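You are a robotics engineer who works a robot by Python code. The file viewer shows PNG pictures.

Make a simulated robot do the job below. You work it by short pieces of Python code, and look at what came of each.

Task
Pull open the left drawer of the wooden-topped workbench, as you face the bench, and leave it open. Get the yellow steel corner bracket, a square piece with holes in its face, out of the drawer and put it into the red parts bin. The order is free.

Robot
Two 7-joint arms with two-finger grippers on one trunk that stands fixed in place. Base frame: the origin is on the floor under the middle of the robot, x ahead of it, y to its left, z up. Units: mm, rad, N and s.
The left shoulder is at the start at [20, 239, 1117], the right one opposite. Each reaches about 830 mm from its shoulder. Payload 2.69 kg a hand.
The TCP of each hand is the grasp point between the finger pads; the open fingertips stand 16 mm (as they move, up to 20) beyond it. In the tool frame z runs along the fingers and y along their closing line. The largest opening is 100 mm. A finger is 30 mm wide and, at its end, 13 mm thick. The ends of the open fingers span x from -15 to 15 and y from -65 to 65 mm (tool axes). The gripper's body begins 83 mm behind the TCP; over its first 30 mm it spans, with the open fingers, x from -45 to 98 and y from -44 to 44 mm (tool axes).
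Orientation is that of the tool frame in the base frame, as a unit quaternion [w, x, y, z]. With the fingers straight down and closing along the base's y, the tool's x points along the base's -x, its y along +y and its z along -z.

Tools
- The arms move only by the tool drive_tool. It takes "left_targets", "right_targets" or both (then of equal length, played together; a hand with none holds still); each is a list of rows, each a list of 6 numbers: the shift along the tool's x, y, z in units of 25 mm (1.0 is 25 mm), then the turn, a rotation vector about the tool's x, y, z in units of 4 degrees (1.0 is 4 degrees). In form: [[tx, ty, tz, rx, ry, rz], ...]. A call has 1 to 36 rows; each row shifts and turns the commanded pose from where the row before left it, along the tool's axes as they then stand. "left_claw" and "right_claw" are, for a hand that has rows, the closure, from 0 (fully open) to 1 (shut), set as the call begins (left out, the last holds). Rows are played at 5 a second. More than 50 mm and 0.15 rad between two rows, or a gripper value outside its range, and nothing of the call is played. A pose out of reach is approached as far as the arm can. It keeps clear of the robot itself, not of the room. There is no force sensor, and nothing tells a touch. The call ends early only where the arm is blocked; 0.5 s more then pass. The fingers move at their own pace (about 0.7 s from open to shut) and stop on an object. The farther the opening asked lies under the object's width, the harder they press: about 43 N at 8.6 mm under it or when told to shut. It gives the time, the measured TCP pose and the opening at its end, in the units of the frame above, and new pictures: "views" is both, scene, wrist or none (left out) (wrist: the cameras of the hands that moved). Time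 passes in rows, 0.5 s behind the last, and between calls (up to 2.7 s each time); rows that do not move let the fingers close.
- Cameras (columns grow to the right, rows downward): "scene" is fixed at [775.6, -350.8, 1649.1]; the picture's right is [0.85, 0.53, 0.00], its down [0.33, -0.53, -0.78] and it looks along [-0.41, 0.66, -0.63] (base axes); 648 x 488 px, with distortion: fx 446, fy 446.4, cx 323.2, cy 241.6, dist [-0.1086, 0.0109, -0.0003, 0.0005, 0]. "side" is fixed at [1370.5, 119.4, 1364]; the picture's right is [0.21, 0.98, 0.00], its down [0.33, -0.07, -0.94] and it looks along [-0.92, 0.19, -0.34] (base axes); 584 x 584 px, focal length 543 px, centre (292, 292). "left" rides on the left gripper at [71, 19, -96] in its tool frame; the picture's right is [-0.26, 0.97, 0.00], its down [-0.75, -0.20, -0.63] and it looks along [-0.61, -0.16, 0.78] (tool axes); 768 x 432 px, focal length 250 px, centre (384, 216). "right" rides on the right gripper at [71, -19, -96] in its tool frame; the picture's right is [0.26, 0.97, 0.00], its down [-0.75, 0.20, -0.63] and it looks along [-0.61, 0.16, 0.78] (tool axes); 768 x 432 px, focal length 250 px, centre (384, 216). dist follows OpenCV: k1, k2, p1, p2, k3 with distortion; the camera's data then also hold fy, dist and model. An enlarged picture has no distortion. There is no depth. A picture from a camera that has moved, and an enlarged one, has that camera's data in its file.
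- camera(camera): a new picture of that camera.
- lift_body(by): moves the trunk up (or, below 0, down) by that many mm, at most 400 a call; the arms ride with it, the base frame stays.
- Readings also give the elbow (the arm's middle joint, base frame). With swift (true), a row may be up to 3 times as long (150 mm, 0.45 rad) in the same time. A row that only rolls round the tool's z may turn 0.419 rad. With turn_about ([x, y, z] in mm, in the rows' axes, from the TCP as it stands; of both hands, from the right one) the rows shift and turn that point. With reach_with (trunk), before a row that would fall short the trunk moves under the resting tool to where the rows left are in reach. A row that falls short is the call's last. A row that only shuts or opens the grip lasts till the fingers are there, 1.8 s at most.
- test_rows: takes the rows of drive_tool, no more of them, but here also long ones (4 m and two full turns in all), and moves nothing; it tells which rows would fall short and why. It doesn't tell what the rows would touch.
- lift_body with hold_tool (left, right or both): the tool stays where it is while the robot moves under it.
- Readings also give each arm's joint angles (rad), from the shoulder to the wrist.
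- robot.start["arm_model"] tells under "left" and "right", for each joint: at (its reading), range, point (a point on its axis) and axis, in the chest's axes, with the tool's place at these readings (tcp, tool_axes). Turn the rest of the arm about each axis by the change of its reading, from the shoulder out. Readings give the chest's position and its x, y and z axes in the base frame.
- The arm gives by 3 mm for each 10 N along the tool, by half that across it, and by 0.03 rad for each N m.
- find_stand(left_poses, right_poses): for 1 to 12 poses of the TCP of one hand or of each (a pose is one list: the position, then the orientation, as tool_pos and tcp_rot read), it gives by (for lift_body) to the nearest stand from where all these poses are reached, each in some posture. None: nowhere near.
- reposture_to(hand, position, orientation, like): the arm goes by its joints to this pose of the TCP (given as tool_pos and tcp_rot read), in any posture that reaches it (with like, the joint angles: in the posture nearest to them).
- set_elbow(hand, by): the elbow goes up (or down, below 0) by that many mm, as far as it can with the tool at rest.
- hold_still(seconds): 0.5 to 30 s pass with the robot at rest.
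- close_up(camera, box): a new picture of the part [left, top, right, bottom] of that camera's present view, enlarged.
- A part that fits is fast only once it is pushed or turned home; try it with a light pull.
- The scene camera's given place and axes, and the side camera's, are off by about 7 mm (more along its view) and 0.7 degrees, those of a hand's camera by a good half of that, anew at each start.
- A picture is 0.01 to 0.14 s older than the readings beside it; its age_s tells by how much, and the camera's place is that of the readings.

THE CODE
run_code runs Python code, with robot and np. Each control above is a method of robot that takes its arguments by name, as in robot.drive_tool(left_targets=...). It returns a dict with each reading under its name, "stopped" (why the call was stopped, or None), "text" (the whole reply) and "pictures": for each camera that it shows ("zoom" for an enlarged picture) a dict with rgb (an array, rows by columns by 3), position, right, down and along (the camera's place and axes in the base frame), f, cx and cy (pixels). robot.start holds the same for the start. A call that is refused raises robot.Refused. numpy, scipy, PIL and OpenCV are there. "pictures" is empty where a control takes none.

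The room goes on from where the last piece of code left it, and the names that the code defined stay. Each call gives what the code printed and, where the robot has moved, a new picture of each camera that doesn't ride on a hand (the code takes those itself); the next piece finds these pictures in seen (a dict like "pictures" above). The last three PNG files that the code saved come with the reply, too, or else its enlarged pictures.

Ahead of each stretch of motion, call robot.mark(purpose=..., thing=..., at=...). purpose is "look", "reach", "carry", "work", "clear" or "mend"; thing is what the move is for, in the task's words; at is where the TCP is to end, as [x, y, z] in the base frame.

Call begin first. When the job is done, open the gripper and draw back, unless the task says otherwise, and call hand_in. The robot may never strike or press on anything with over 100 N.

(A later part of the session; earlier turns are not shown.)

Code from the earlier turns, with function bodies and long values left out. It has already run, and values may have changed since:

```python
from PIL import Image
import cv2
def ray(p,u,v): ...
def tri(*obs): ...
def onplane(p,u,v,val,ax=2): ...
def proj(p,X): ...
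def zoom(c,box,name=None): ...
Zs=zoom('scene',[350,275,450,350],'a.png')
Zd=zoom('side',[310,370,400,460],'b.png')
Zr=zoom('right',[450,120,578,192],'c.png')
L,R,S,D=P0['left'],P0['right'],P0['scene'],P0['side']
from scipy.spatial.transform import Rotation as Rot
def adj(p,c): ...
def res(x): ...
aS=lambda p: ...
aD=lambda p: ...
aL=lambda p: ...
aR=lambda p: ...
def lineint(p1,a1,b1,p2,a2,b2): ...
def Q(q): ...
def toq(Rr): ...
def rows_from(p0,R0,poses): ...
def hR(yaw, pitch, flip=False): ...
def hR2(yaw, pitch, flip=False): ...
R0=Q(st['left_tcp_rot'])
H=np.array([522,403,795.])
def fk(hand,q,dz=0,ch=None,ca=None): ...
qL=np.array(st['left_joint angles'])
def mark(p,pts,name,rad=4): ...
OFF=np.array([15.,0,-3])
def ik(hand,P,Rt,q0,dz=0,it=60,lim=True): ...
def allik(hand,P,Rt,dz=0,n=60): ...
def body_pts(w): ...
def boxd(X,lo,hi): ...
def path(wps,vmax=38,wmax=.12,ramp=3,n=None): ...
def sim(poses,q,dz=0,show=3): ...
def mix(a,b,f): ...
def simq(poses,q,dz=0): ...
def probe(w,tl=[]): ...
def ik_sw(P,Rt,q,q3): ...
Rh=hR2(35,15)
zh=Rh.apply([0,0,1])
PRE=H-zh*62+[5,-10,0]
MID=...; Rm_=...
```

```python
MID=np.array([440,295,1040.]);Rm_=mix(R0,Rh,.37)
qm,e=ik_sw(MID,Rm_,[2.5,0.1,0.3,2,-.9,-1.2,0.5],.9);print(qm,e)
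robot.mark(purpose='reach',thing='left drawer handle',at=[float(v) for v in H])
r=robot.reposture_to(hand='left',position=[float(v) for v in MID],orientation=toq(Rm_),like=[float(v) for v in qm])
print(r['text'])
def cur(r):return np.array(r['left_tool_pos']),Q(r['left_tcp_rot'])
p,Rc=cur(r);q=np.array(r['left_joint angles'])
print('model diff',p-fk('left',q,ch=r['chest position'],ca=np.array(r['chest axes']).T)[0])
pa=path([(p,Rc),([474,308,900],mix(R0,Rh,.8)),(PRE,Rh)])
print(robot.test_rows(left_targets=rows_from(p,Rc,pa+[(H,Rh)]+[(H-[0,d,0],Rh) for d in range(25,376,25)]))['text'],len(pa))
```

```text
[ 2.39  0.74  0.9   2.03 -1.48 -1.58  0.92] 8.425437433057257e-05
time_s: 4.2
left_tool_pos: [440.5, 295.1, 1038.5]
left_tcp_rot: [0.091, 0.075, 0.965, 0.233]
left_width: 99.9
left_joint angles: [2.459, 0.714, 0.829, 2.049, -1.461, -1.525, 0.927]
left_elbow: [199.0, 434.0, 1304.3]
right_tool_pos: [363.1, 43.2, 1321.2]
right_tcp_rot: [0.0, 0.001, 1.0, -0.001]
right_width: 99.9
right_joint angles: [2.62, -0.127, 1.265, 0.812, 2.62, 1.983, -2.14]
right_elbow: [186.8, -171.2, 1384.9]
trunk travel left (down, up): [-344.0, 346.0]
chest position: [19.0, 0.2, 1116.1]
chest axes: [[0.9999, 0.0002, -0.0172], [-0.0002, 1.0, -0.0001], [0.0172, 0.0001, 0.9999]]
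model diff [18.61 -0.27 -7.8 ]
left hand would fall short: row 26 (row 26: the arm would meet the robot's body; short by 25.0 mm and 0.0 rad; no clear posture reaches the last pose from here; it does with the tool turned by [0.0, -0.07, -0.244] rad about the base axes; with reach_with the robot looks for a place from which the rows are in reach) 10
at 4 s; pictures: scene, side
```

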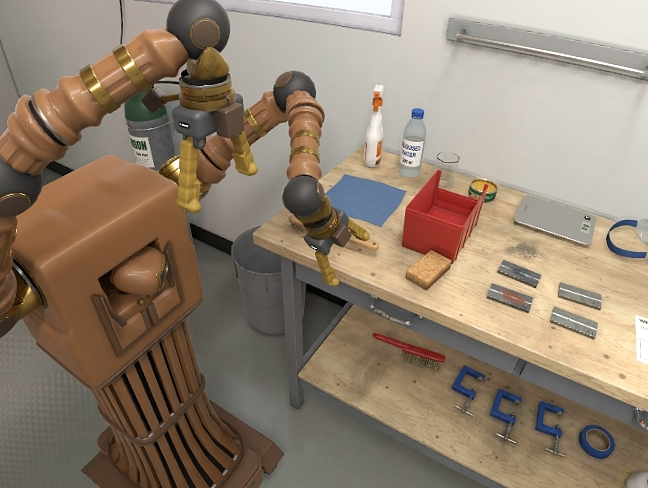

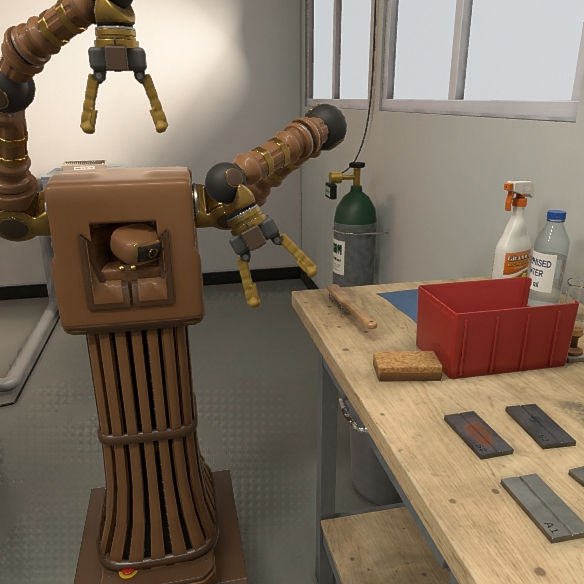

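```python
OFF=np.array([19.,0,-6])
W0=robot.camera(camera='left')['pictures']['left']
pa=path([(p,Rc),([472,302,900],mix(R0,Rh,.8)),(PRE,Rh)])
r=robot.drive_tool(left_targets=rows_from(p,Rc,pa),left_claw=.55,views='wrist')
print(r['text']);cmd=(PRE.copy(),Rh)
W1=r['pictures']['left'];p,Rc=cur(r)
hp=[([457.2,443,795],(255,0,0)),([471.4,410.4,795],(255,0,0)),(H,(0,255,0)),([575,413,795],(255,0,0)),([586.4,443,795],(255,0,0)),(p,(0,255,255))]
mark(W1,hp,'a.png')
Z=zoom('left',[250,60,570,240]);mark(Z,hp,'b.png')
Z2_=zoom('side',[230,340,400,510]);mark(aD(Z2_),hp,'c.png')
```

```text
time_s: 6.7
left_tool_pos: [491.2, 342.9, 810.0]
left_tcp_rot: [0.241, 0.18, 0.759, 0.578]
left_width: 45.3
left_joint angles: [1.733, 0.164, 0.328, 1.817, -2.288, -1.677, 1.571]
left_elbow: [342.4, 282.3, 1142.9]
right_tool_pos: [363.0, 43.2, 1321.3]
right_tcp_rot: [0.001, 0.001, 1.0, -0.001]
right_width: 99.9
right_joint angles: [2.62, -0.127, 1.265, 0.808, 2.62, 1.984, -2.14]
right_elbow: [184.9, -171.0, 1388.8]
left joints allow a turn about the tool's z of: [3.491, -1.92]
trunk travel left (down, up): [-344.0, 346.0]
chest position: [19.0, 0.2, 1115.8]
chest axes: [[0.9999, 0.0, -0.0173], [0.0, 1.0, 0.0], [0.0173, 0.0, 0.9999]]
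at 7 s; pictures: scene, side, a.png, b.png, c.png
```

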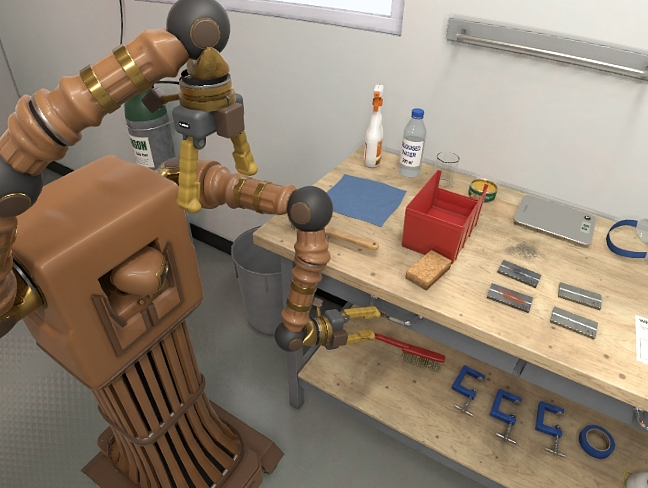

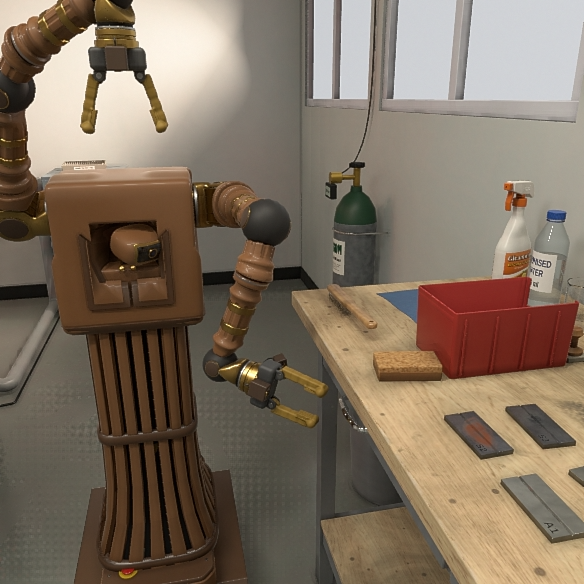

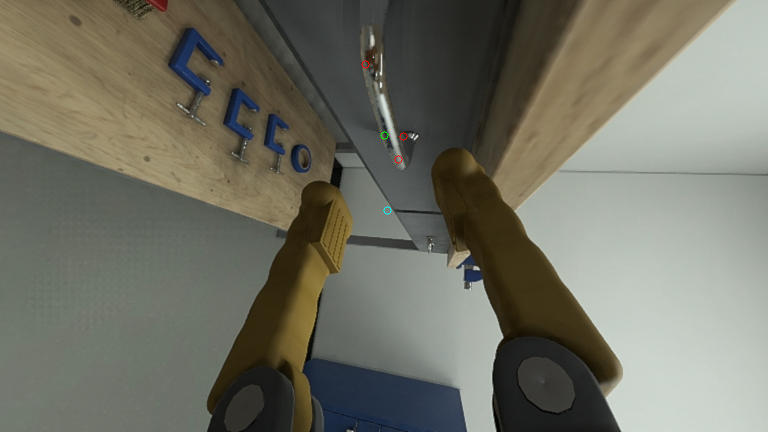

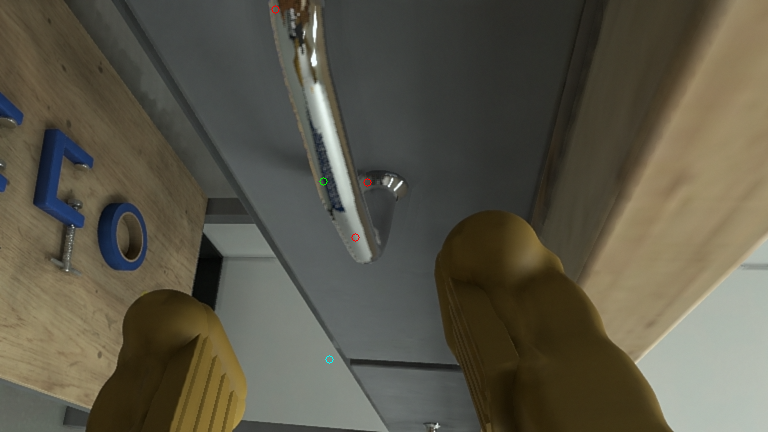

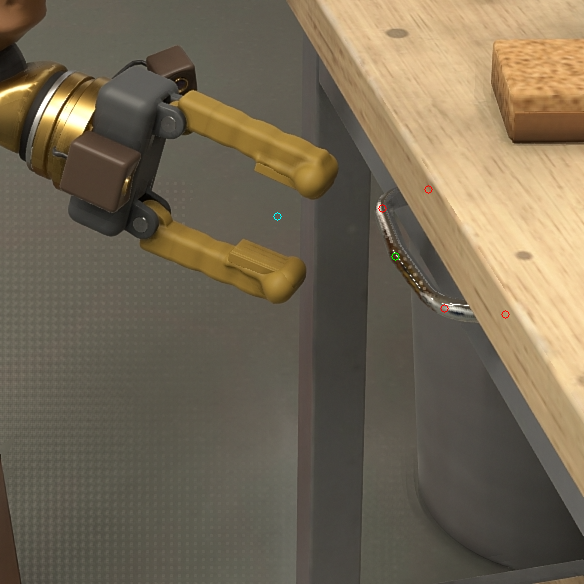

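```python
print('post R',tri((Z,385,186),(aS(Zs),445,272)))
print('bendR',tri((Z,366,245),(aS(Zs),385,312),(aD(Zd),318,388),(aR(Zr),250,368)))
print('mid',onplane(Z,338,180,522,0))
print('bendL',onplane(W1,372,62,471,0))
print('front low',[onplane(Z,u,v,443,1) for u,v in[(107,0),(352,362)]],'top',[onplane(Z,u,v,443,1) for u,v in[(585,0),(540,205)]])
print('edge',[onplane(Z,u,v,388,1) for u,v in[(700,0),(585,285)]])
```

```text
post R (array([588.4, 441.3, 801.2]), [1.1, 1.1])
bendR (array([575.8, 411.6, 797.3]), [2.1, 0.6, 1.4, 2.1])
mid [522.  403.1 799.4]
bendL [471.  410.6 798.7]
front low [array([495.1, 443. , 734.8]), array([858.5, 443. , 744.8])] top [array([507.4, 443. , 860.2]), array([604.8, 443. , 862.2])]
edge [array([454.4, 388. , 865.6]), array([555.7, 388. , 870.1])]
at 7 s; pictures: none, as the robot has not moved
```

```python
H=np.array([522,403.5,799.])
robot.mark(purpose='reach',thing='left drawer handle',at=[float(v) for v in H])
pa=path([cmd,(H,Rh)],vmax=22,ramp=2)
r=robot.drive_tool(left_targets=rows_from(*cmd,pa));cmd=(H.copy(),Rh)
print(r['stopped'],r['left_tool_pos'],r['left_tcp_rot'])
if r['stopped'] is None and np.linalg.norm(np.array(r['left_tool_pos'])-H)<4:
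    r=robot.drive_tool(left_targets=[[0]*6],left_claw=1.,views='wrist');print(r['text'])
W2=robot.camera(camera='left')['pictures']['left'];Image.fromarray(W2['rgb']).save('a.png')
zoom('side',[260,340,400,480],'b.png');_=zoom('scene',[310,260,450,365],'c.png')
```

```text
None [520.9, 401.5, 800.1] [0.239, 0.182, 0.757, 0.58]
time_s: 8.9
left_tool_pos: [521.6, 401.3, 799.5]
left_tcp_rot: [0.237, 0.184, 0.758, 0.579]
left_width: 10.1
left_joint angles: [1.723, 0.25, 0.246, 1.696, -2.386, -1.532, 1.511]
left_elbow: [336.4, 313.1, 1135.3]
right_tool_pos: [363.4, 43.3, 1321.1]
right_tcp_rot: [0.0, 0.001, 1.0, -0.001]
right_width: 99.9
right_joint angles: [2.618, -0.127, 1.269, 0.808, 2.616, 1.986, -2.138]
right_elbow: [185.4, -170.5, 1386.4]
left joints allow a turn about the tool's z of: [3.84, -1.92]
trunk travel left (down, up): [-344.0, 346.0]
chest position: [19.4, 0.3, 1115.8]
chest axes: [[0.9998, 0.0, -0.0176], [0.0, 1.0, -0.0002], [0.0176, 0.0002, 0.9998]]
at 9 s; pictures: scene, side, a.png, b.png, c.png
```

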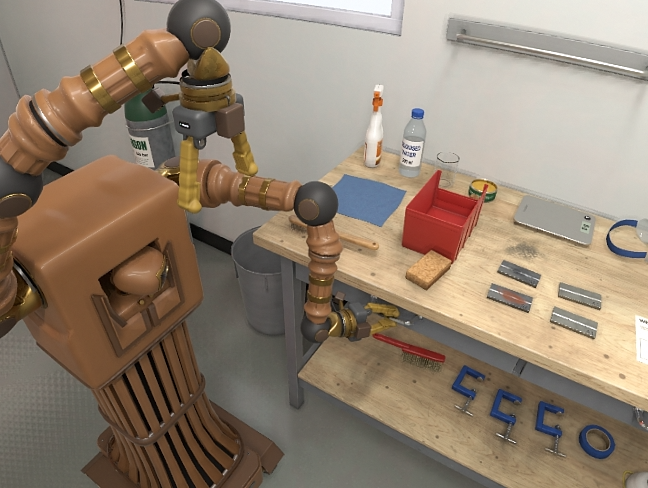

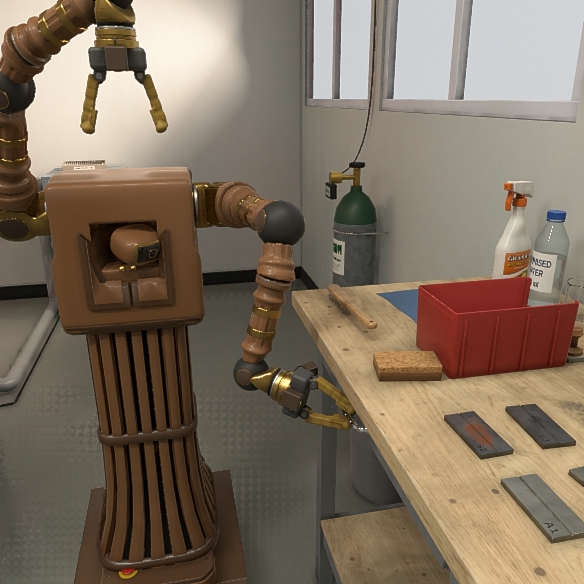

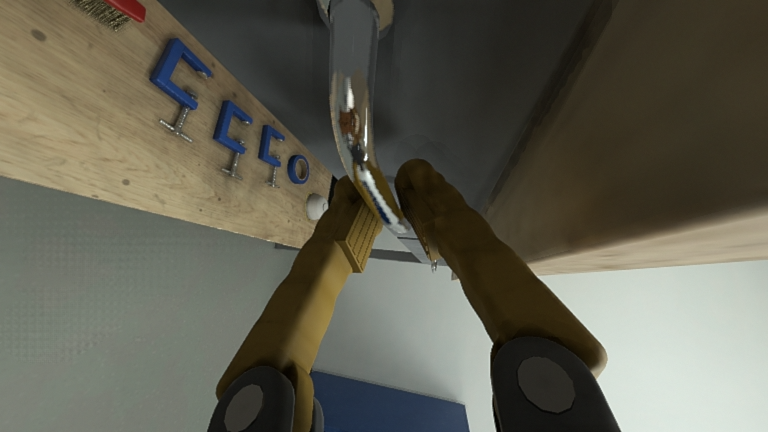

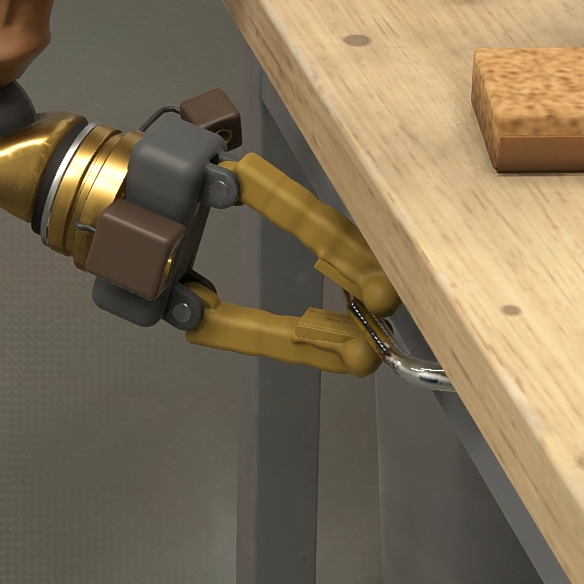

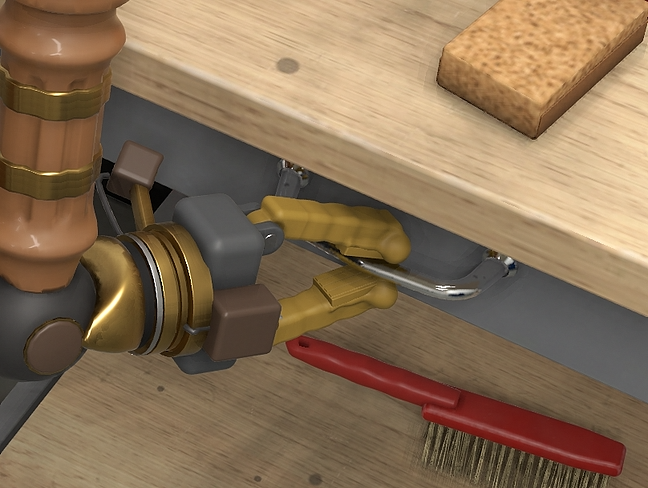

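```python
T=H-[0,200,0]
robot.mark(purpose='work',thing='left drawer',at=[float(v) for v in T])
pa=path([cmd,(T,Rh)],vmax=16,ramp=3)
r=robot.drive_tool(left_targets=rows_from(*cmd,pa),views='wrist');cmd=(T.copy(),Rh)
print(r['text'])
Image.fromarray(r['pictures']['left']['rgb']).save('a.png')
Zs2=zoom('scene',[230,250,530,476],'b.png');Zd2=zoom('side',[200,320,464,584],'c.png')
```

```text
time_s: 12.4
left_tool_pos: [520.6, 201.5, 799.1]
left_tcp_rot: [0.236, 0.182, 0.759, 0.579]
left_width: 10.1
left_joint angles: [1.613, -0.103, 0.524, 1.487, -2.101, -1.756, 1.372]
left_elbow: [341.1, 188.1, 1104.9]
right_tool_pos: [363.5, 43.4, 1321.1]
right_tcp_rot: [0.0, 0.001, 1.0, -0.001]
right_width: 99.9
right_joint angles: [2.621, -0.133, 1.26, 0.799, 2.621, 1.99, -2.145]
right_elbow: [185.3, -168.9, 1384.9]
left joints allow a turn about the tool's z of: [3.142, -1.92]
trunk travel left (down, up): [-344.0, 346.0]
chest position: [19.9, 0.6, 1115.6]
chest axes: [[0.9998, 0.0, -0.0177], [0.0, 1.0, -0.0002], [0.0177, 0.0002, 0.9998]]
at 12 s; pictures: scene, side, a.png, b.png, c.png
```

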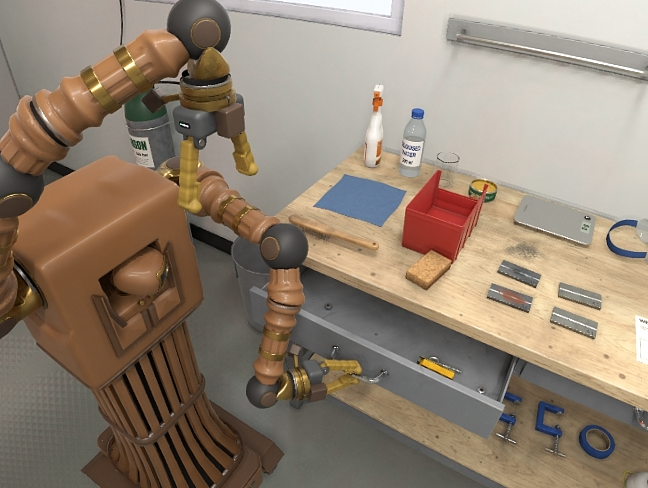

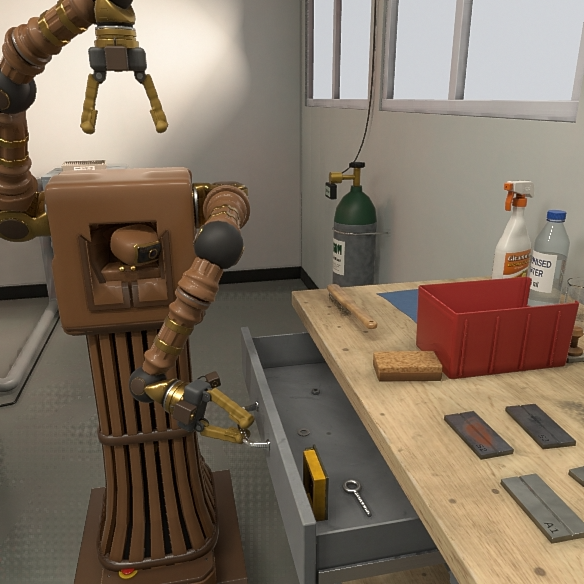

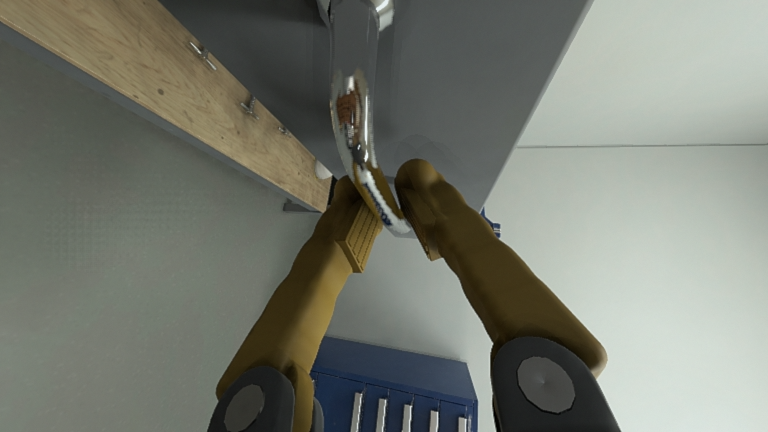

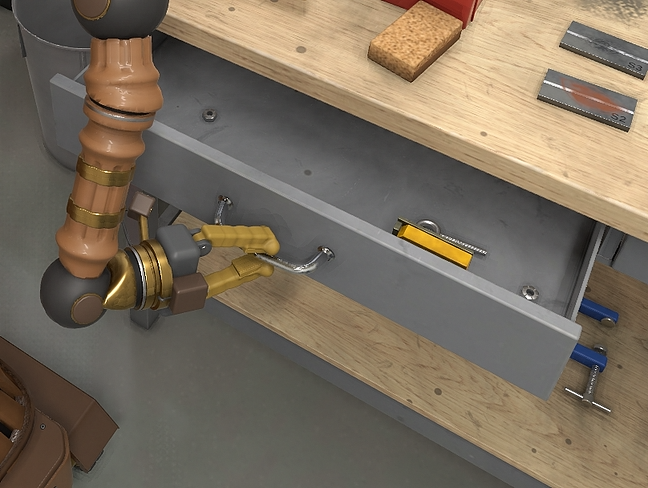

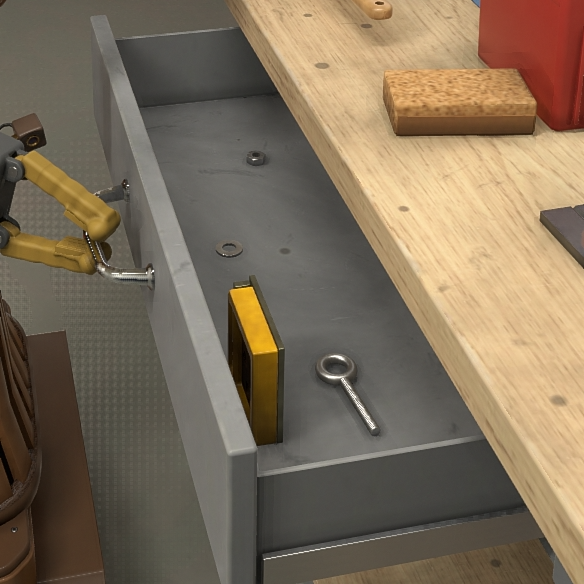

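```python
Ys=zoom('scene',[400,335,490,403],'a.png');Yd=zoom('side',[275,435,375,535],'b.png')
Rr=robot.camera(camera='right')['pictures']['right'];print(proj(aR(Rr),[680,290,800]))
Yr=zoom('right',[380,90,620,225],'c.png')
```

```text
[437.8  202.71]
at 12 s; pictures: a.png, b.png, c.png
```

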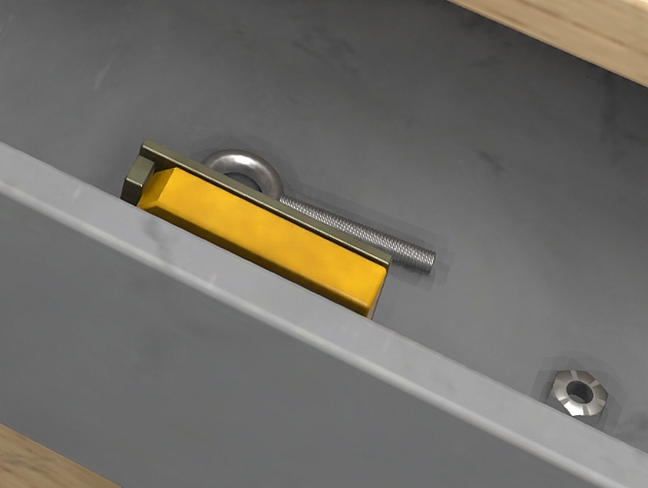

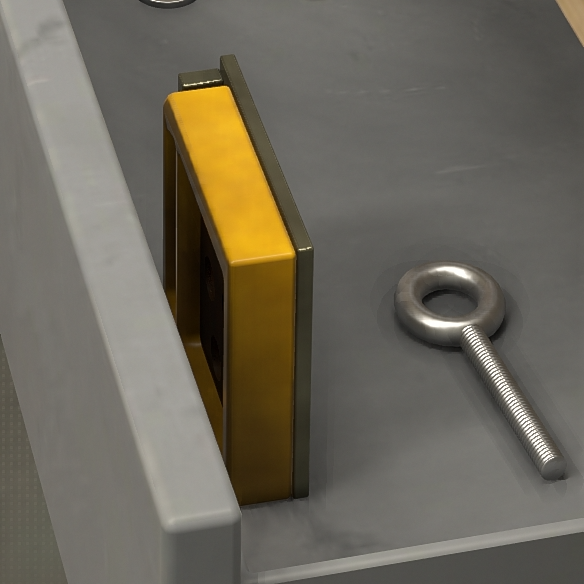

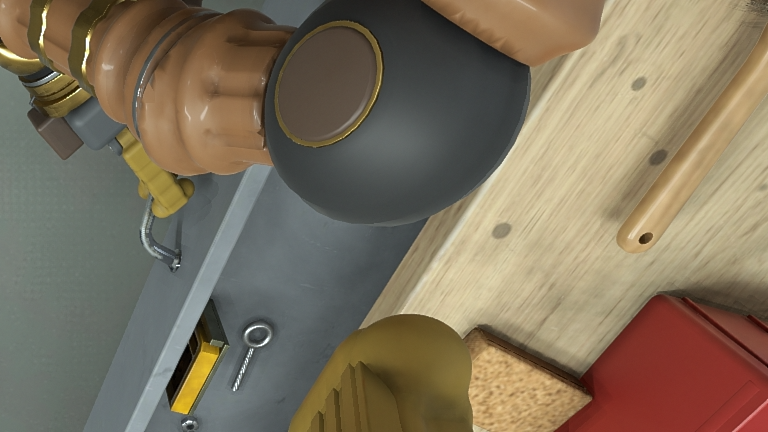

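```python
Yr2=zoom('right',[410,175,490,220],'a.png')
print('plate top +x +y',tri((aS(Ys),392,258),(aD(Yd),313,248)))
print('plate top -x +y',tri((aS(Ys),146,140),(aD(Yd),233,55)))
print('yellow top +x +y',tri((aS(Ys),386,267),(aD(Yd),295,254)))
print('yellow top +x -y',tri((aS(Ys),368,312),(aD(Yd),230,262)))
print('yellow top -x +y',tri((aS(Ys),176,168),(aD(Yd),229,87)))
print('yellow top -x -y',tri((aS(Ys),153,207),(aD(Yd),168,95)))
print('eye',tri((aS(Ys),241,183),(aD(Yd),450,298)),'tip',tri((aS(Ys),433,262),(aD(Yd),553,467)))
print('panel +x -y top',tri((aS(Zs2),578,338),(aD(Zd2),232,455)),'+x +y',tri((aS(Zs2),582,327),(aD(Zd2),256,451)))
print('panel -x',tri((aS(Zs2),50,80),(aD(Zd2),91,16)))
print('bottom corner',onplane(aD(Yd),308,497,725,0))
Yd2=zoom('side',[290,465,330,505],'b.png')
```

```text
plate top +x +y (array([726.1, 312.1, 824.6]), [1.2, 1.2])
plate top -x +y (array([641.2, 312.7, 824.1]), [1.0, 1.0])
yellow top +x +y (array([725.7, 307.8, 823.6]), [0.7, 0.7])
yellow top +x -y (array([726. , 289.8, 823.4]), [1.8, 1.8])
yellow top -x +y (array([653.8, 308.3, 823. ]), [1.0, 1.0])
yellow top -x -y (array([652.9, 290.8, 822. ]), [1.4, 1.4])
eye (array([665.6, 371.6, 750.5]), [0.5, 0.5]) tip (array([734.6, 377.7, 749.7]), [1.0, 1.0])
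panel +x -y top (array([843.8, 247.8, 854.3]), [0.9, 0.9]) +x +y (array([844.1, 261.7, 854.5]), [1.2, 1.2])
panel -x (array([200.6, 246.4, 852.9]), [0.2, 0.2])
bottom corner [725.  313.6 744.4]
at 12 s; pictures: a.png, b.png
```

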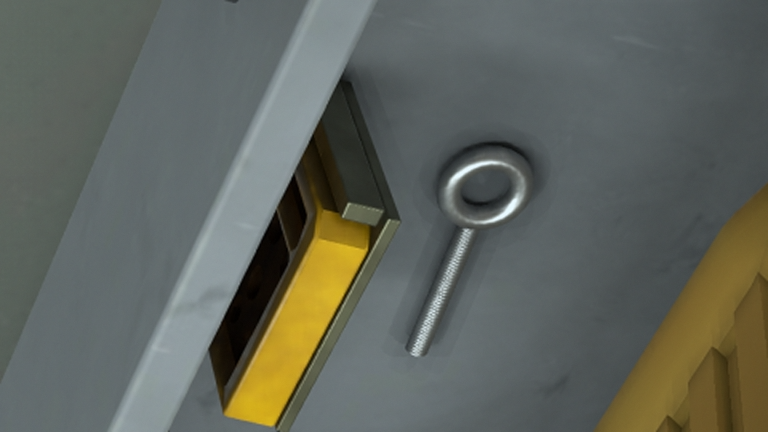

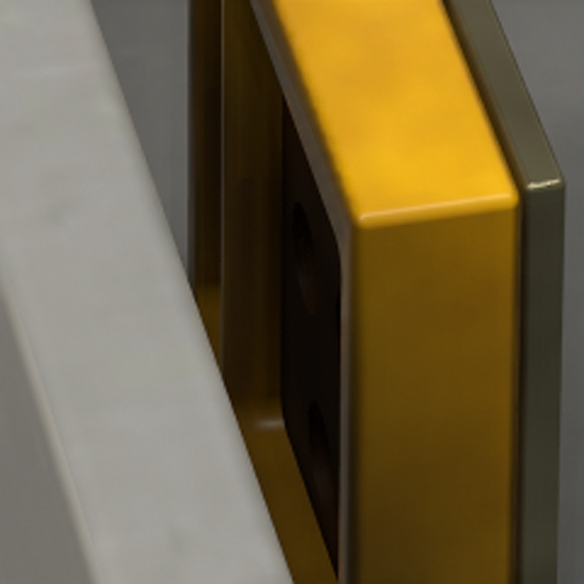

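```python
F=zoom('side',[90,40,190,140]);Fa=aD(F)
Tr=np.array(r['right_tool_pos'])
ys=np.arange(-10,90,.15);zs=np.arange(-100,30,.15)
YY,ZZ=np.meshgrid(ys,zs);X=np.stack([np.full_like(YY,Tr[0]),Tr[1]+YY,Tr[2]-ZZ],-1)-Fa['position']
dz=X@Fa['along'];u=Fa['cx']+Fa['f']*(X@Fa['right'])/dz;v=Fa['cy']+Fa['f']*(X@Fa['down'])/dz
im=cv2.remap(F['rgb'],u.astype(np.float32),v.astype(np.float32),cv2.INTER_LINEAR).copy()
for y in range(-10,90,10):
    c=int((y+10)/.15);cv2.line(im,(c,0),(c,im.shape[0]),(0,0,255),1);cv2.putText(im,str(y),(c+2,12),0,.45,(255,0,0))
for z in range(-100,30,10):
    c=int((z+100)/.15);cv2.line(im,(0,c),(im.shape[1],c),(0,0,255),1);cv2.putText(im,str(z),(2,c-2),0,.45,(255,0,0))
Image.fromarray(im).save('a.png')
F2=zoom('side',[70,40,180,150])
print(tri((aD(zoom('side',[60,20,200,160])),163,233),(aS(zoom('scene',[150,60,360,218])),168,264)))
zoom('side',[170,370,290,490],'b.png');
```

```text
(array([ 372.4,   11.1, 1395.4]), [0.7, 0.7])
at 12 s; pictures: a.png, b.png
```

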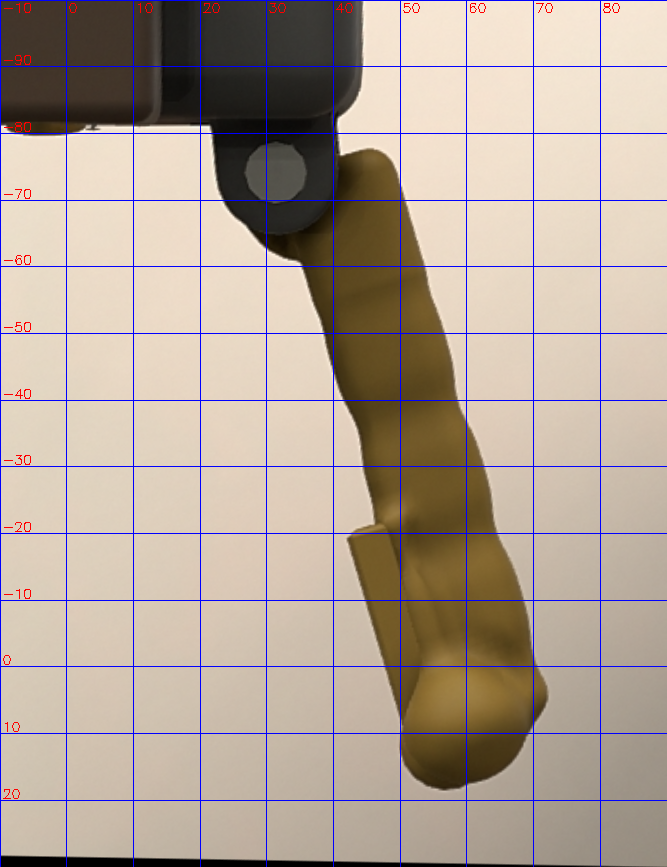

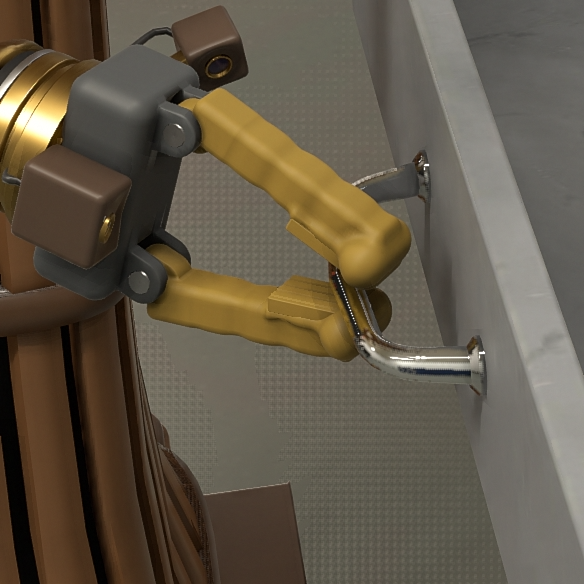

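```python
def rect(p,fn,us,vs):
    U,V=np.meshgrid(us,vs);X=fn(U,V)-p['position']
    dz=X@p['along'];u=p['cx']+p['f']*(X@p['right'])/dz;v=p['cy']+p['f']*(X@p['down'])/dz
    return cv2.remap(p['rgb'],u.astype(np.float32),v.astype(np.float32),cv2.INTER_LINEAR).copy()
print('chk',tri((aR(Yr2),278,431),(aS(Ys),386,267),(aD(Yd),295,254)),tri((aR(Yr2),225,415),(aS(Ys),368,312),(aD(Yd),230,262)),tri((aR(Yr2),398,221),(aS(Ys),146,140),(aD(Yd),233,55)))
print(onplane(aR(Yr2),225,415,823.5),onplane(aD(Yd),230,262,823.5),onplane(aR(Yr2),317,238,823.5),onplane(aD(Yd),168,95,823.5))
ims=[]
for p_,y0 in((aD(Yd),289.5),(aR(Yr2),onplane(aR(Yr2),225,415,823.5)[1]-.5)):
    im=rect(p_,lambda U,V:np.stack([U,np.full_like(U,y0),V],-1),np.arange(630,740,.2),np.arange(835,735,-.2))
    im=(255*(im/255.)**.5).astype(np.uint8)
    for x in range(630,740,10):cv2.line(im,(int((x-630)*5),0),(int((x-630)*5),15),(0,0,255));cv2.putText(im,str(x),(int((x-630)*5),28),0,.4,(255,0,0))
    for z in range(830,735,-10):cv2.putText(im,str(z),(0,int((835-z)*5)),0,.4,(255,0,0))
    ims.append(im)
Image.fromarray(np.hstack(ims)).save('a.png')
q=np.array(r['left_joint angles']);print(np.array(r['left_tool_pos'])-fk('left',q,ch=r['chest position'],ca=np.array(r['chest axes']).T)[0])
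```

```text
chk (array([725.4, 308.1, 823.2]), [0.3, 0.8, 0.6]) (array([725.1, 290.3, 822.1]), [0.8, 1.9, 1.9]) (array([640.6, 312.6, 823.3]), [1.0, 0.8, 1.3])
[723.1 289.3 823.5] [724.3 291.4 823.5] [651.8 290.5 823.5] [653.3 291.7 823.5]
[12.97 -0.29 -9.69]
at 12 s; pictures: a.png
```

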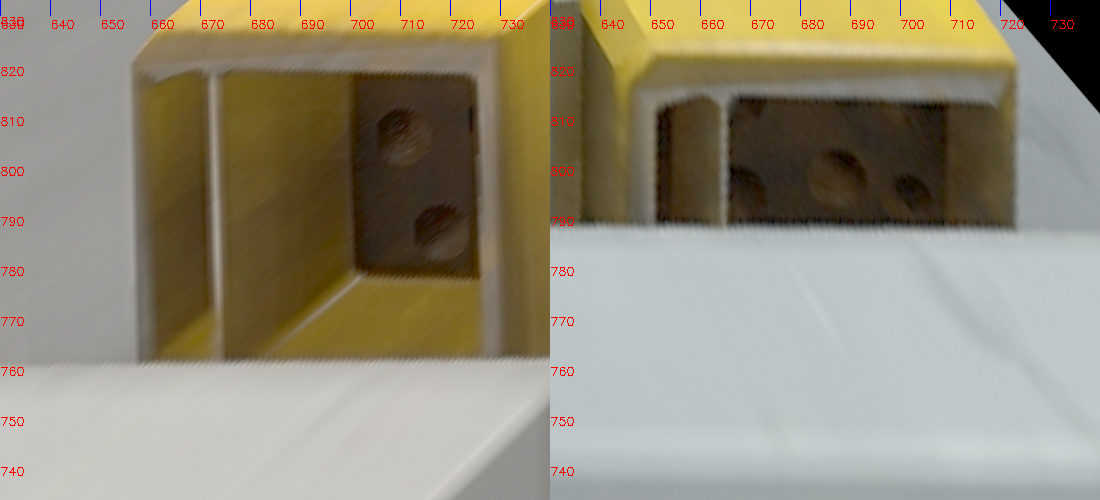

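```python
robot.mark(purpose='work',thing='left drawer',at=[522.,115.5,799.])
for i in range(4):
    T=cmd[0]-[0,22,0]
    r=robot.drive_tool(left_targets=rows_from(*cmd,[(cmd[0]-[0,11,0],Rh),(T,Rh)]));cmd=(T.copy(),Rh)
    lag=r['left_tool_pos'][1]-T[1];print(r['time_s'],r['stopped'],r['left_tool_pos'],r['left_width'],round(lag,1))
    if r['stopped'] or lag>2.5 or abs(r['left_width']-10.1)>1.2:break
print(r['text'])
Image.fromarray(robot.camera(camera='left')['pictures']['left']['rgb']).save('a.png')
Zs3=zoom('scene',[220,255,530,488],'b.png');Zd3=zoom('side',[170,320,434,584],'c.png')
```

```text
13.3 None [520.9, 181.0, 798.8] 10.1 -0.5
14.2 None [521.0, 158.3, 798.6] 10.1 -1.2
15.1 None [520.1, 137.3, 799.3] 10.1 -0.2
16.0 None [521.6, 113.8, 797.9] 10.1 -1.7
time_s: 16.0
left_tool_pos: [521.6, 113.8, 797.9]
left_tcp_rot: [0.235, 0.182, 0.759, 0.58]
left_width: 10.1
left_joint angles: [1.525, -0.29, 0.586, 1.239, -2.028, -1.806, 1.251]
left_elbow: [324.6, 131.0, 1082.2]
right_tool_pos: [363.7, 43.2, 1320.9]
right_tcp_rot: [0.0, 0.001, 1.0, -0.001]
right_width: 99.9
right_joint angles: [2.621, -0.122, 1.26, 0.826, 2.623, 1.974, -2.136]
right_elbow: [187.3, -171.4, 1389.9]
left joints allow a turn about the tool's z of: [1.047, -1.92]
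trunk travel left (down, up): [-344.0, 346.0]
chest position: [19.4, 1.0, 1117.3]
chest axes: [[0.9998, 0.0, -0.0179], [0.0, 1.0, -0.0002], [0.0179, 0.0002, 0.9998]]
at 16 s; pictures: scene, side, a.png, b.png, c.png
```

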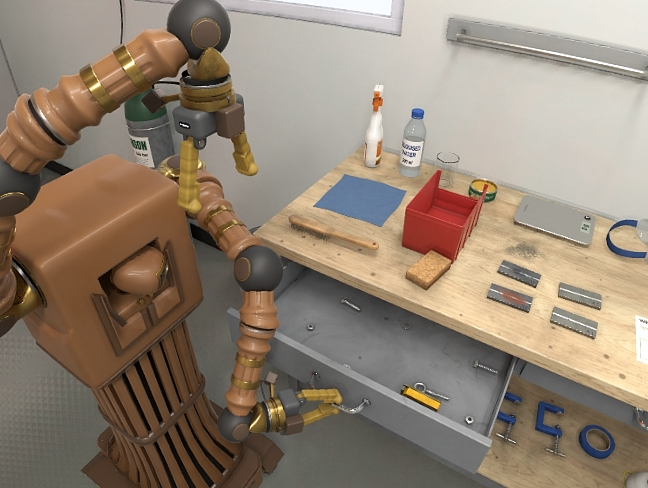

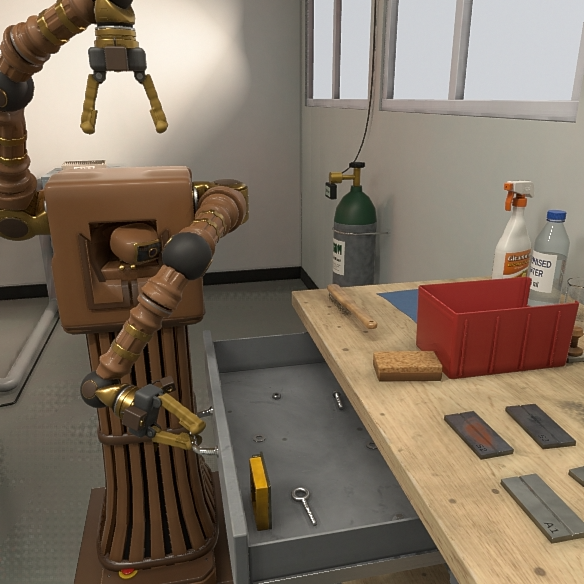

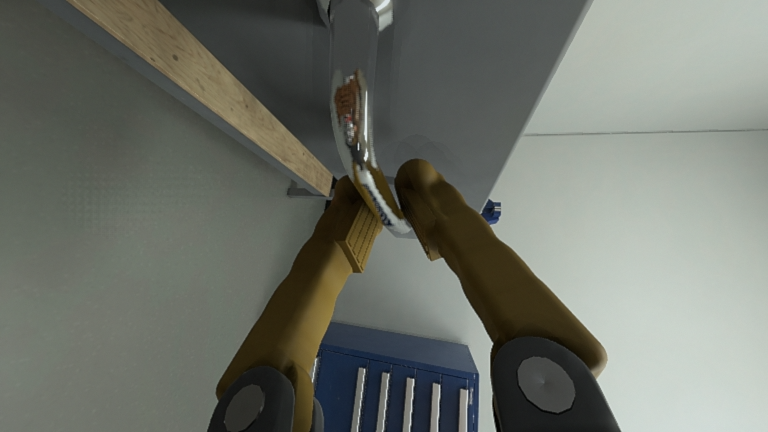

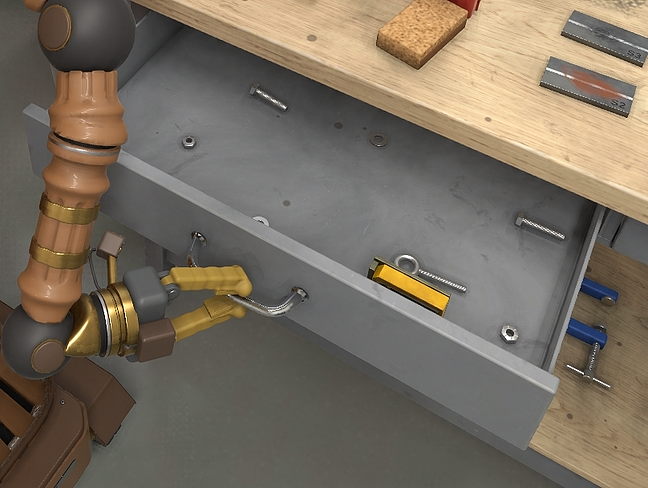

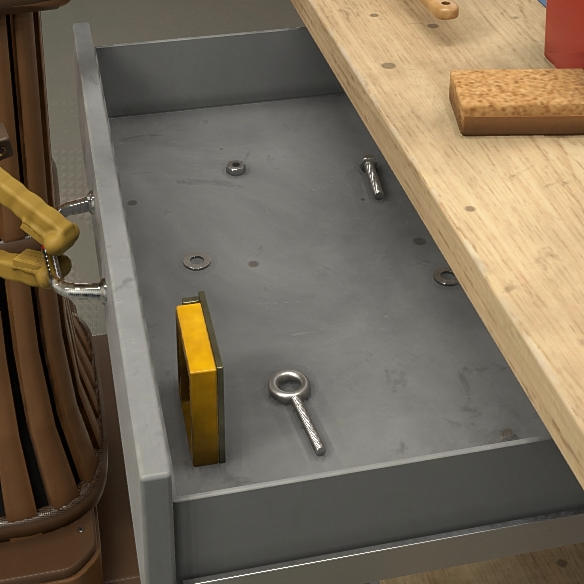

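```python
Ys=zoom('scene',[380,360,470,428],'a.png');Yd=zoom('side',[220,445,320,545],'b.png')
p,Rc=cur(r);q=np.array(r['left_joint angles']);OFF=np.array([13.,0,-9])
Hn=cmd[0].copy()
Rg=hR2(22,98);G=np.array([682,215.,815]);HOV=np.array([676,222,868.])
def ret(s,pt):return Hn-s*np.array([0,np.cos(np.radians(pt)),-np.sin(np.radians(pt))])
wps=[cmd,(ret(40,24)+[-8,0,0],hR2(35,24)),([540,75,885],hR2(33,52)),([625,165,930],hR2(26,83)),([668,220,905],hR2(22,96)),(HOV,Rg)]
pa=path(wps,vmax=36,ramp=3)
def fing(w):
    a=np.arcsin((w/2-32)/84)-np.radians(12.7);c,s=np.cos(a),np.sin(a)
    o=np.array([(42.5,-19),(46.5,-5.5),(50.5,8),(50,12),(52,17),(57,18),(64,16),(68,11),(72,4),(70,-2),(68,-12),(64.5,-20),(62,-31),(58.5,-40),(56,-49),(54,-57),(49,-75)],float)-[32,-74]
    return np.c_[32+o[:,0]*c+o[:,1]*s,-74-o[:,0]*s+o[:,1]*c]
def hand_pts(w):
    f=fing(w);P=[[x,s*y,z] for y,z in f for s in(-1,1) for x in(-15,0,15)]
    P+=[[x,y,z] for x in(-25,25) for y in(-45,0,45) for z in(-83,-120)]+[[-45,y,z] for y in(-20,20) for z in(-83,-120)]
    P+=[[x,y,z] for x in(58,78,98) for y in(0,22,44) for z in(-83,-100,-125)]
    return np.array(P,float)
HP=hand_pts(34)
for i,(P,Rt) in enumerate(pa):
    X=P+Rt.apply(HP)
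    print(i,P.round(),'bar %.0f panel %.0f bracket %.0f top %.0f'%(np.hypot(X[:,1]-115,X[:,2]-799).min()-6,boxd(X,[200,158,735],[845,174,854]).min(),boxd(X,[641,202,745],[726,225,824]).min(),boxd(X,[105,388,860],[2000,1100,900]).min()))
Rb=Rot.from_euler('z',35,degrees=True)*Rg
more=[(G,Rg),(G+[0,20,130],Rg),([600,420,1110],mix(Rg,Rb,.6)),([528,630,1120],Rb),([528,630,975],Rb)]
print(robot.test_rows(left_targets=rows_from(*cmd,pa+more))['text'],len(pa))
_=sim(pa+more,q,show=2)
```

```text
0 [519. 105. 802.] bar 9 panel 20 bracket 126 top 253
1 [515.  85. 810.] bar 11 panel 39 bracket 142 top 271
2 [515.  78. 823.] bar 18 panel 44 bracket 147 top 275
3 [519.  76. 840.] bar 24 panel 44 bracket 146 top 274
4 [525.  76. 858.] bar 37 panel 46 bracket 145 top 273
5 [533.  75. 875.] bar 51 panel 50 bracket 145 top 272
6 [543.  75. 888.] bar 63 panel 54 bracket 143 top 270
7 [556.  85. 901.] bar 71 panel 53 bracket 135 top 260
8 [573. 103. 913.] bar 77 panel 50 bracket 121 top 243
9 [592. 126. 923.] bar 85 panel 51 bracket 106 top 221
10 [613. 150. 929.] bar 94 panel 51 bracket 93 top 197
11 [632. 174. 929.] bar 102 panel 48 bracket 83 top 174
12 [652. 201. 921.] bar 107 panel 42 bracket 71 top 147
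13 [670. 220. 901.] bar 104 panel 31 bracket 52 top 123
14 [675. 222. 879.] bar 89 panel 15 bracket 31 top 115
15 [676. 222. 868.] bar 81 panel 8 bracket 21 top 112
every row is in reach 16
0 [519. 105. 802.] [ 1.55 -0.29  0.62  1.25 -2.02 -1.8   1.25] dq 0.03 el [ 323.  130. 1085.] wr [389. -56. 860.] 
2 [515.  78. 823.] [ 1.64 -0.25  0.74  1.35 -1.98 -1.75  1.33] dq 0.08 el [ 328.  139. 1116.] wr [384. -71. 911.] 
4 [525.  76. 858.] [ 1.76 -0.12  0.87  1.49 -1.96 -1.65  1.38] dq 0.07 el [ 335.  177. 1158.] wr [397. -53. 978.] 
6 [543.  75. 888.] [ 1.83  0.02  0.98  1.55 -1.93 -1.53  1.38] dq 0.07 el [ 336.  220. 1184.] wr [ 419.  -26. 1036.] 
8 [573. 103. 913.] [ 1.87  0.21  1.06  1.55 -1.89 -1.37  1.29] dq 0.10 el [ 331.  279. 1196.] wr [ 456.   32. 1084.] 
10 [613. 150. 929.] [ 1.85  0.39  1.14  1.46 -1.79 -1.21  1.09] dq 0.11 el [ 319.  337. 1190.] wr [ 506.  116. 1117.] 
12 [652. 201. 921.] [ 1.76  0.51  1.23  1.24 -1.6  -1.08  0.78] dq 0.17 el [ 312.  370. 1163.] wr [ 557.  206. 1118.] 
14 [675. 222. 879.] [ 1.63  0.5   1.29  1.05 -1.49 -0.99  0.58] dq 0.05 el [ 316.  368. 1127.] wr [ 585.  248. 1077.] 
16 [682. 215. 815.] [ 1.51  0.43  1.28  0.92 -1.5  -0.89  0.54] dq 0.11 el [ 324.  348. 1090.] wr [ 592.  242. 1012.] 
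18 [ 600  420 1110] [ 2.09  0.87  1.3   1.16 -1.44 -1.44  0.66] dq 0.37 el [ 223.  467. 1224.] wr [ 506.  417. 1307.] 
20 [528 630 975] [ 1.95  1.23  1.2   1.1  -1.51 -1.21  0.5 ] dq 0.31 el [ 148.  534. 1155.] wr [ 437.  608. 1172.]
at 16 s; pictures: scene, side, a.png, b.png
```

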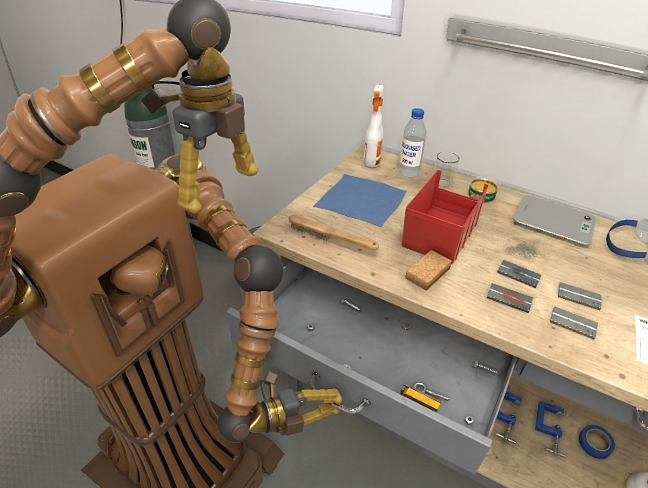

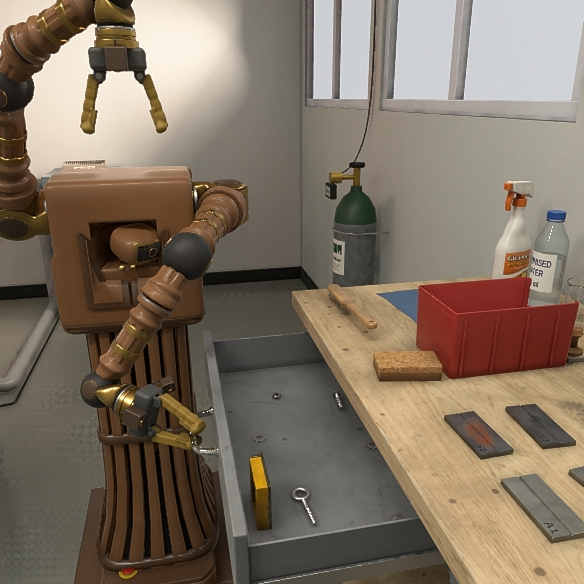

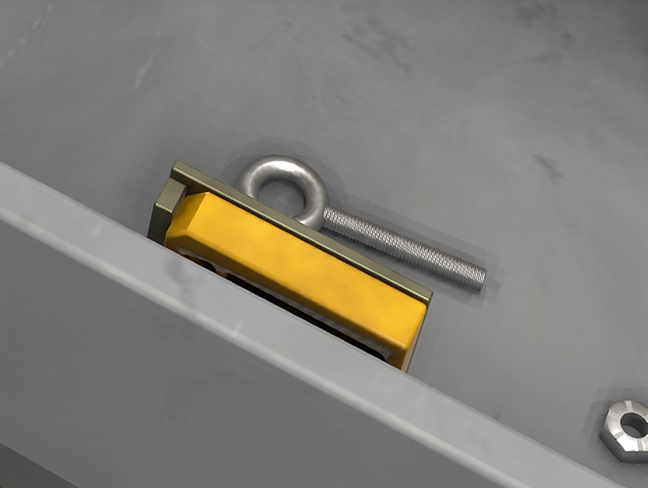

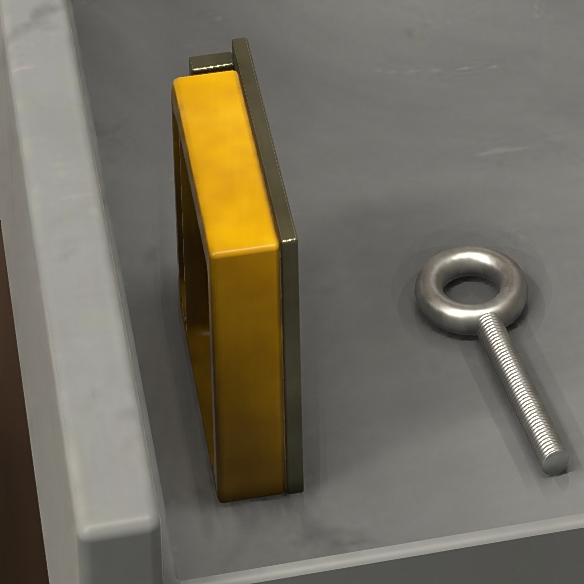

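```python
print(tri((aS(Ys),432,293),(aD(Yd),297,239)),tri((aS(Ys),177,161),(aD(Yd),247,38)),tri((aS(Ys),405,348),(aD(Yd),210,252)),tri((aS(Ys),186,231),(aD(Yd),174,78)))
robot.mark(purpose='clear',thing='left drawer handle',at=[float(v) for v in cmd[0]])
r=robot.drive_tool(left_targets=[[0]*6],left_claw=.66);print(r['left_width'],r['left_tool_pos'])
assert r['left_width']>30
robot.mark(purpose='reach',thing='yellow steel corner bracket',at=[float(v) for v in G])
r=robot.drive_tool(left_targets=rows_from(*cmd,pa),views='wrist');cmd=(HOV.copy(),Rg)
print(r['text']);W3=r['pictures']['left']
Image.fromarray(W3['rgb']).save('a.png')
Z6=zoom('left',[270,100,510,235],'b.png');Z7=zoom('side',[205,385,325,505],'c.png')
```

```text
(array([725.8, 224.2, 824. ]), [1.4, 1.4]) (array([640.9, 225.1, 823.3]), [1.2, 1.2]) (array([725.3, 202.3, 823.6]), [1.2, 1.2]) (array([653.5, 203.2, 823.1]), [0.9, 0.9])
34.1 [522.0, 113.2, 801.5]
time_s: 21.1
left_tool_pos: [676.2, 220.4, 870.3]
left_tcp_rot: [0.188, -0.015, 0.979, -0.071]
left_width: 34.1
left_joint angles: [1.623, 0.513, 1.288, 1.073, -1.51, -0.956, 0.609]
left_elbow: [315.5, 372.6, 1120.0]
right_tool_pos: [363.1, 43.1, 1321.2]
right_tcp_rot: [0.0, 0.001, 1.0, -0.001]
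right_width: 99.9
right_joint angles: [2.62, -0.127, 1.262, 0.81, 2.621, 1.983, -2.142]
right_elbow: [185.4, -168.1, 1387.8]
left joints allow a turn about the tool's z of: [3.491, -2.443]
trunk travel left (down, up): [-344.0, 346.0]
chest position: [18.8, -0.1, 1117.0]
chest axes: [[0.9998, -0.0001, -0.0174], [0.0001, 1.0, 0.0], [0.0174, 0.0, 0.9998]]
at 21 s; pictures: scene, side, a.png, b.png, c.png
```

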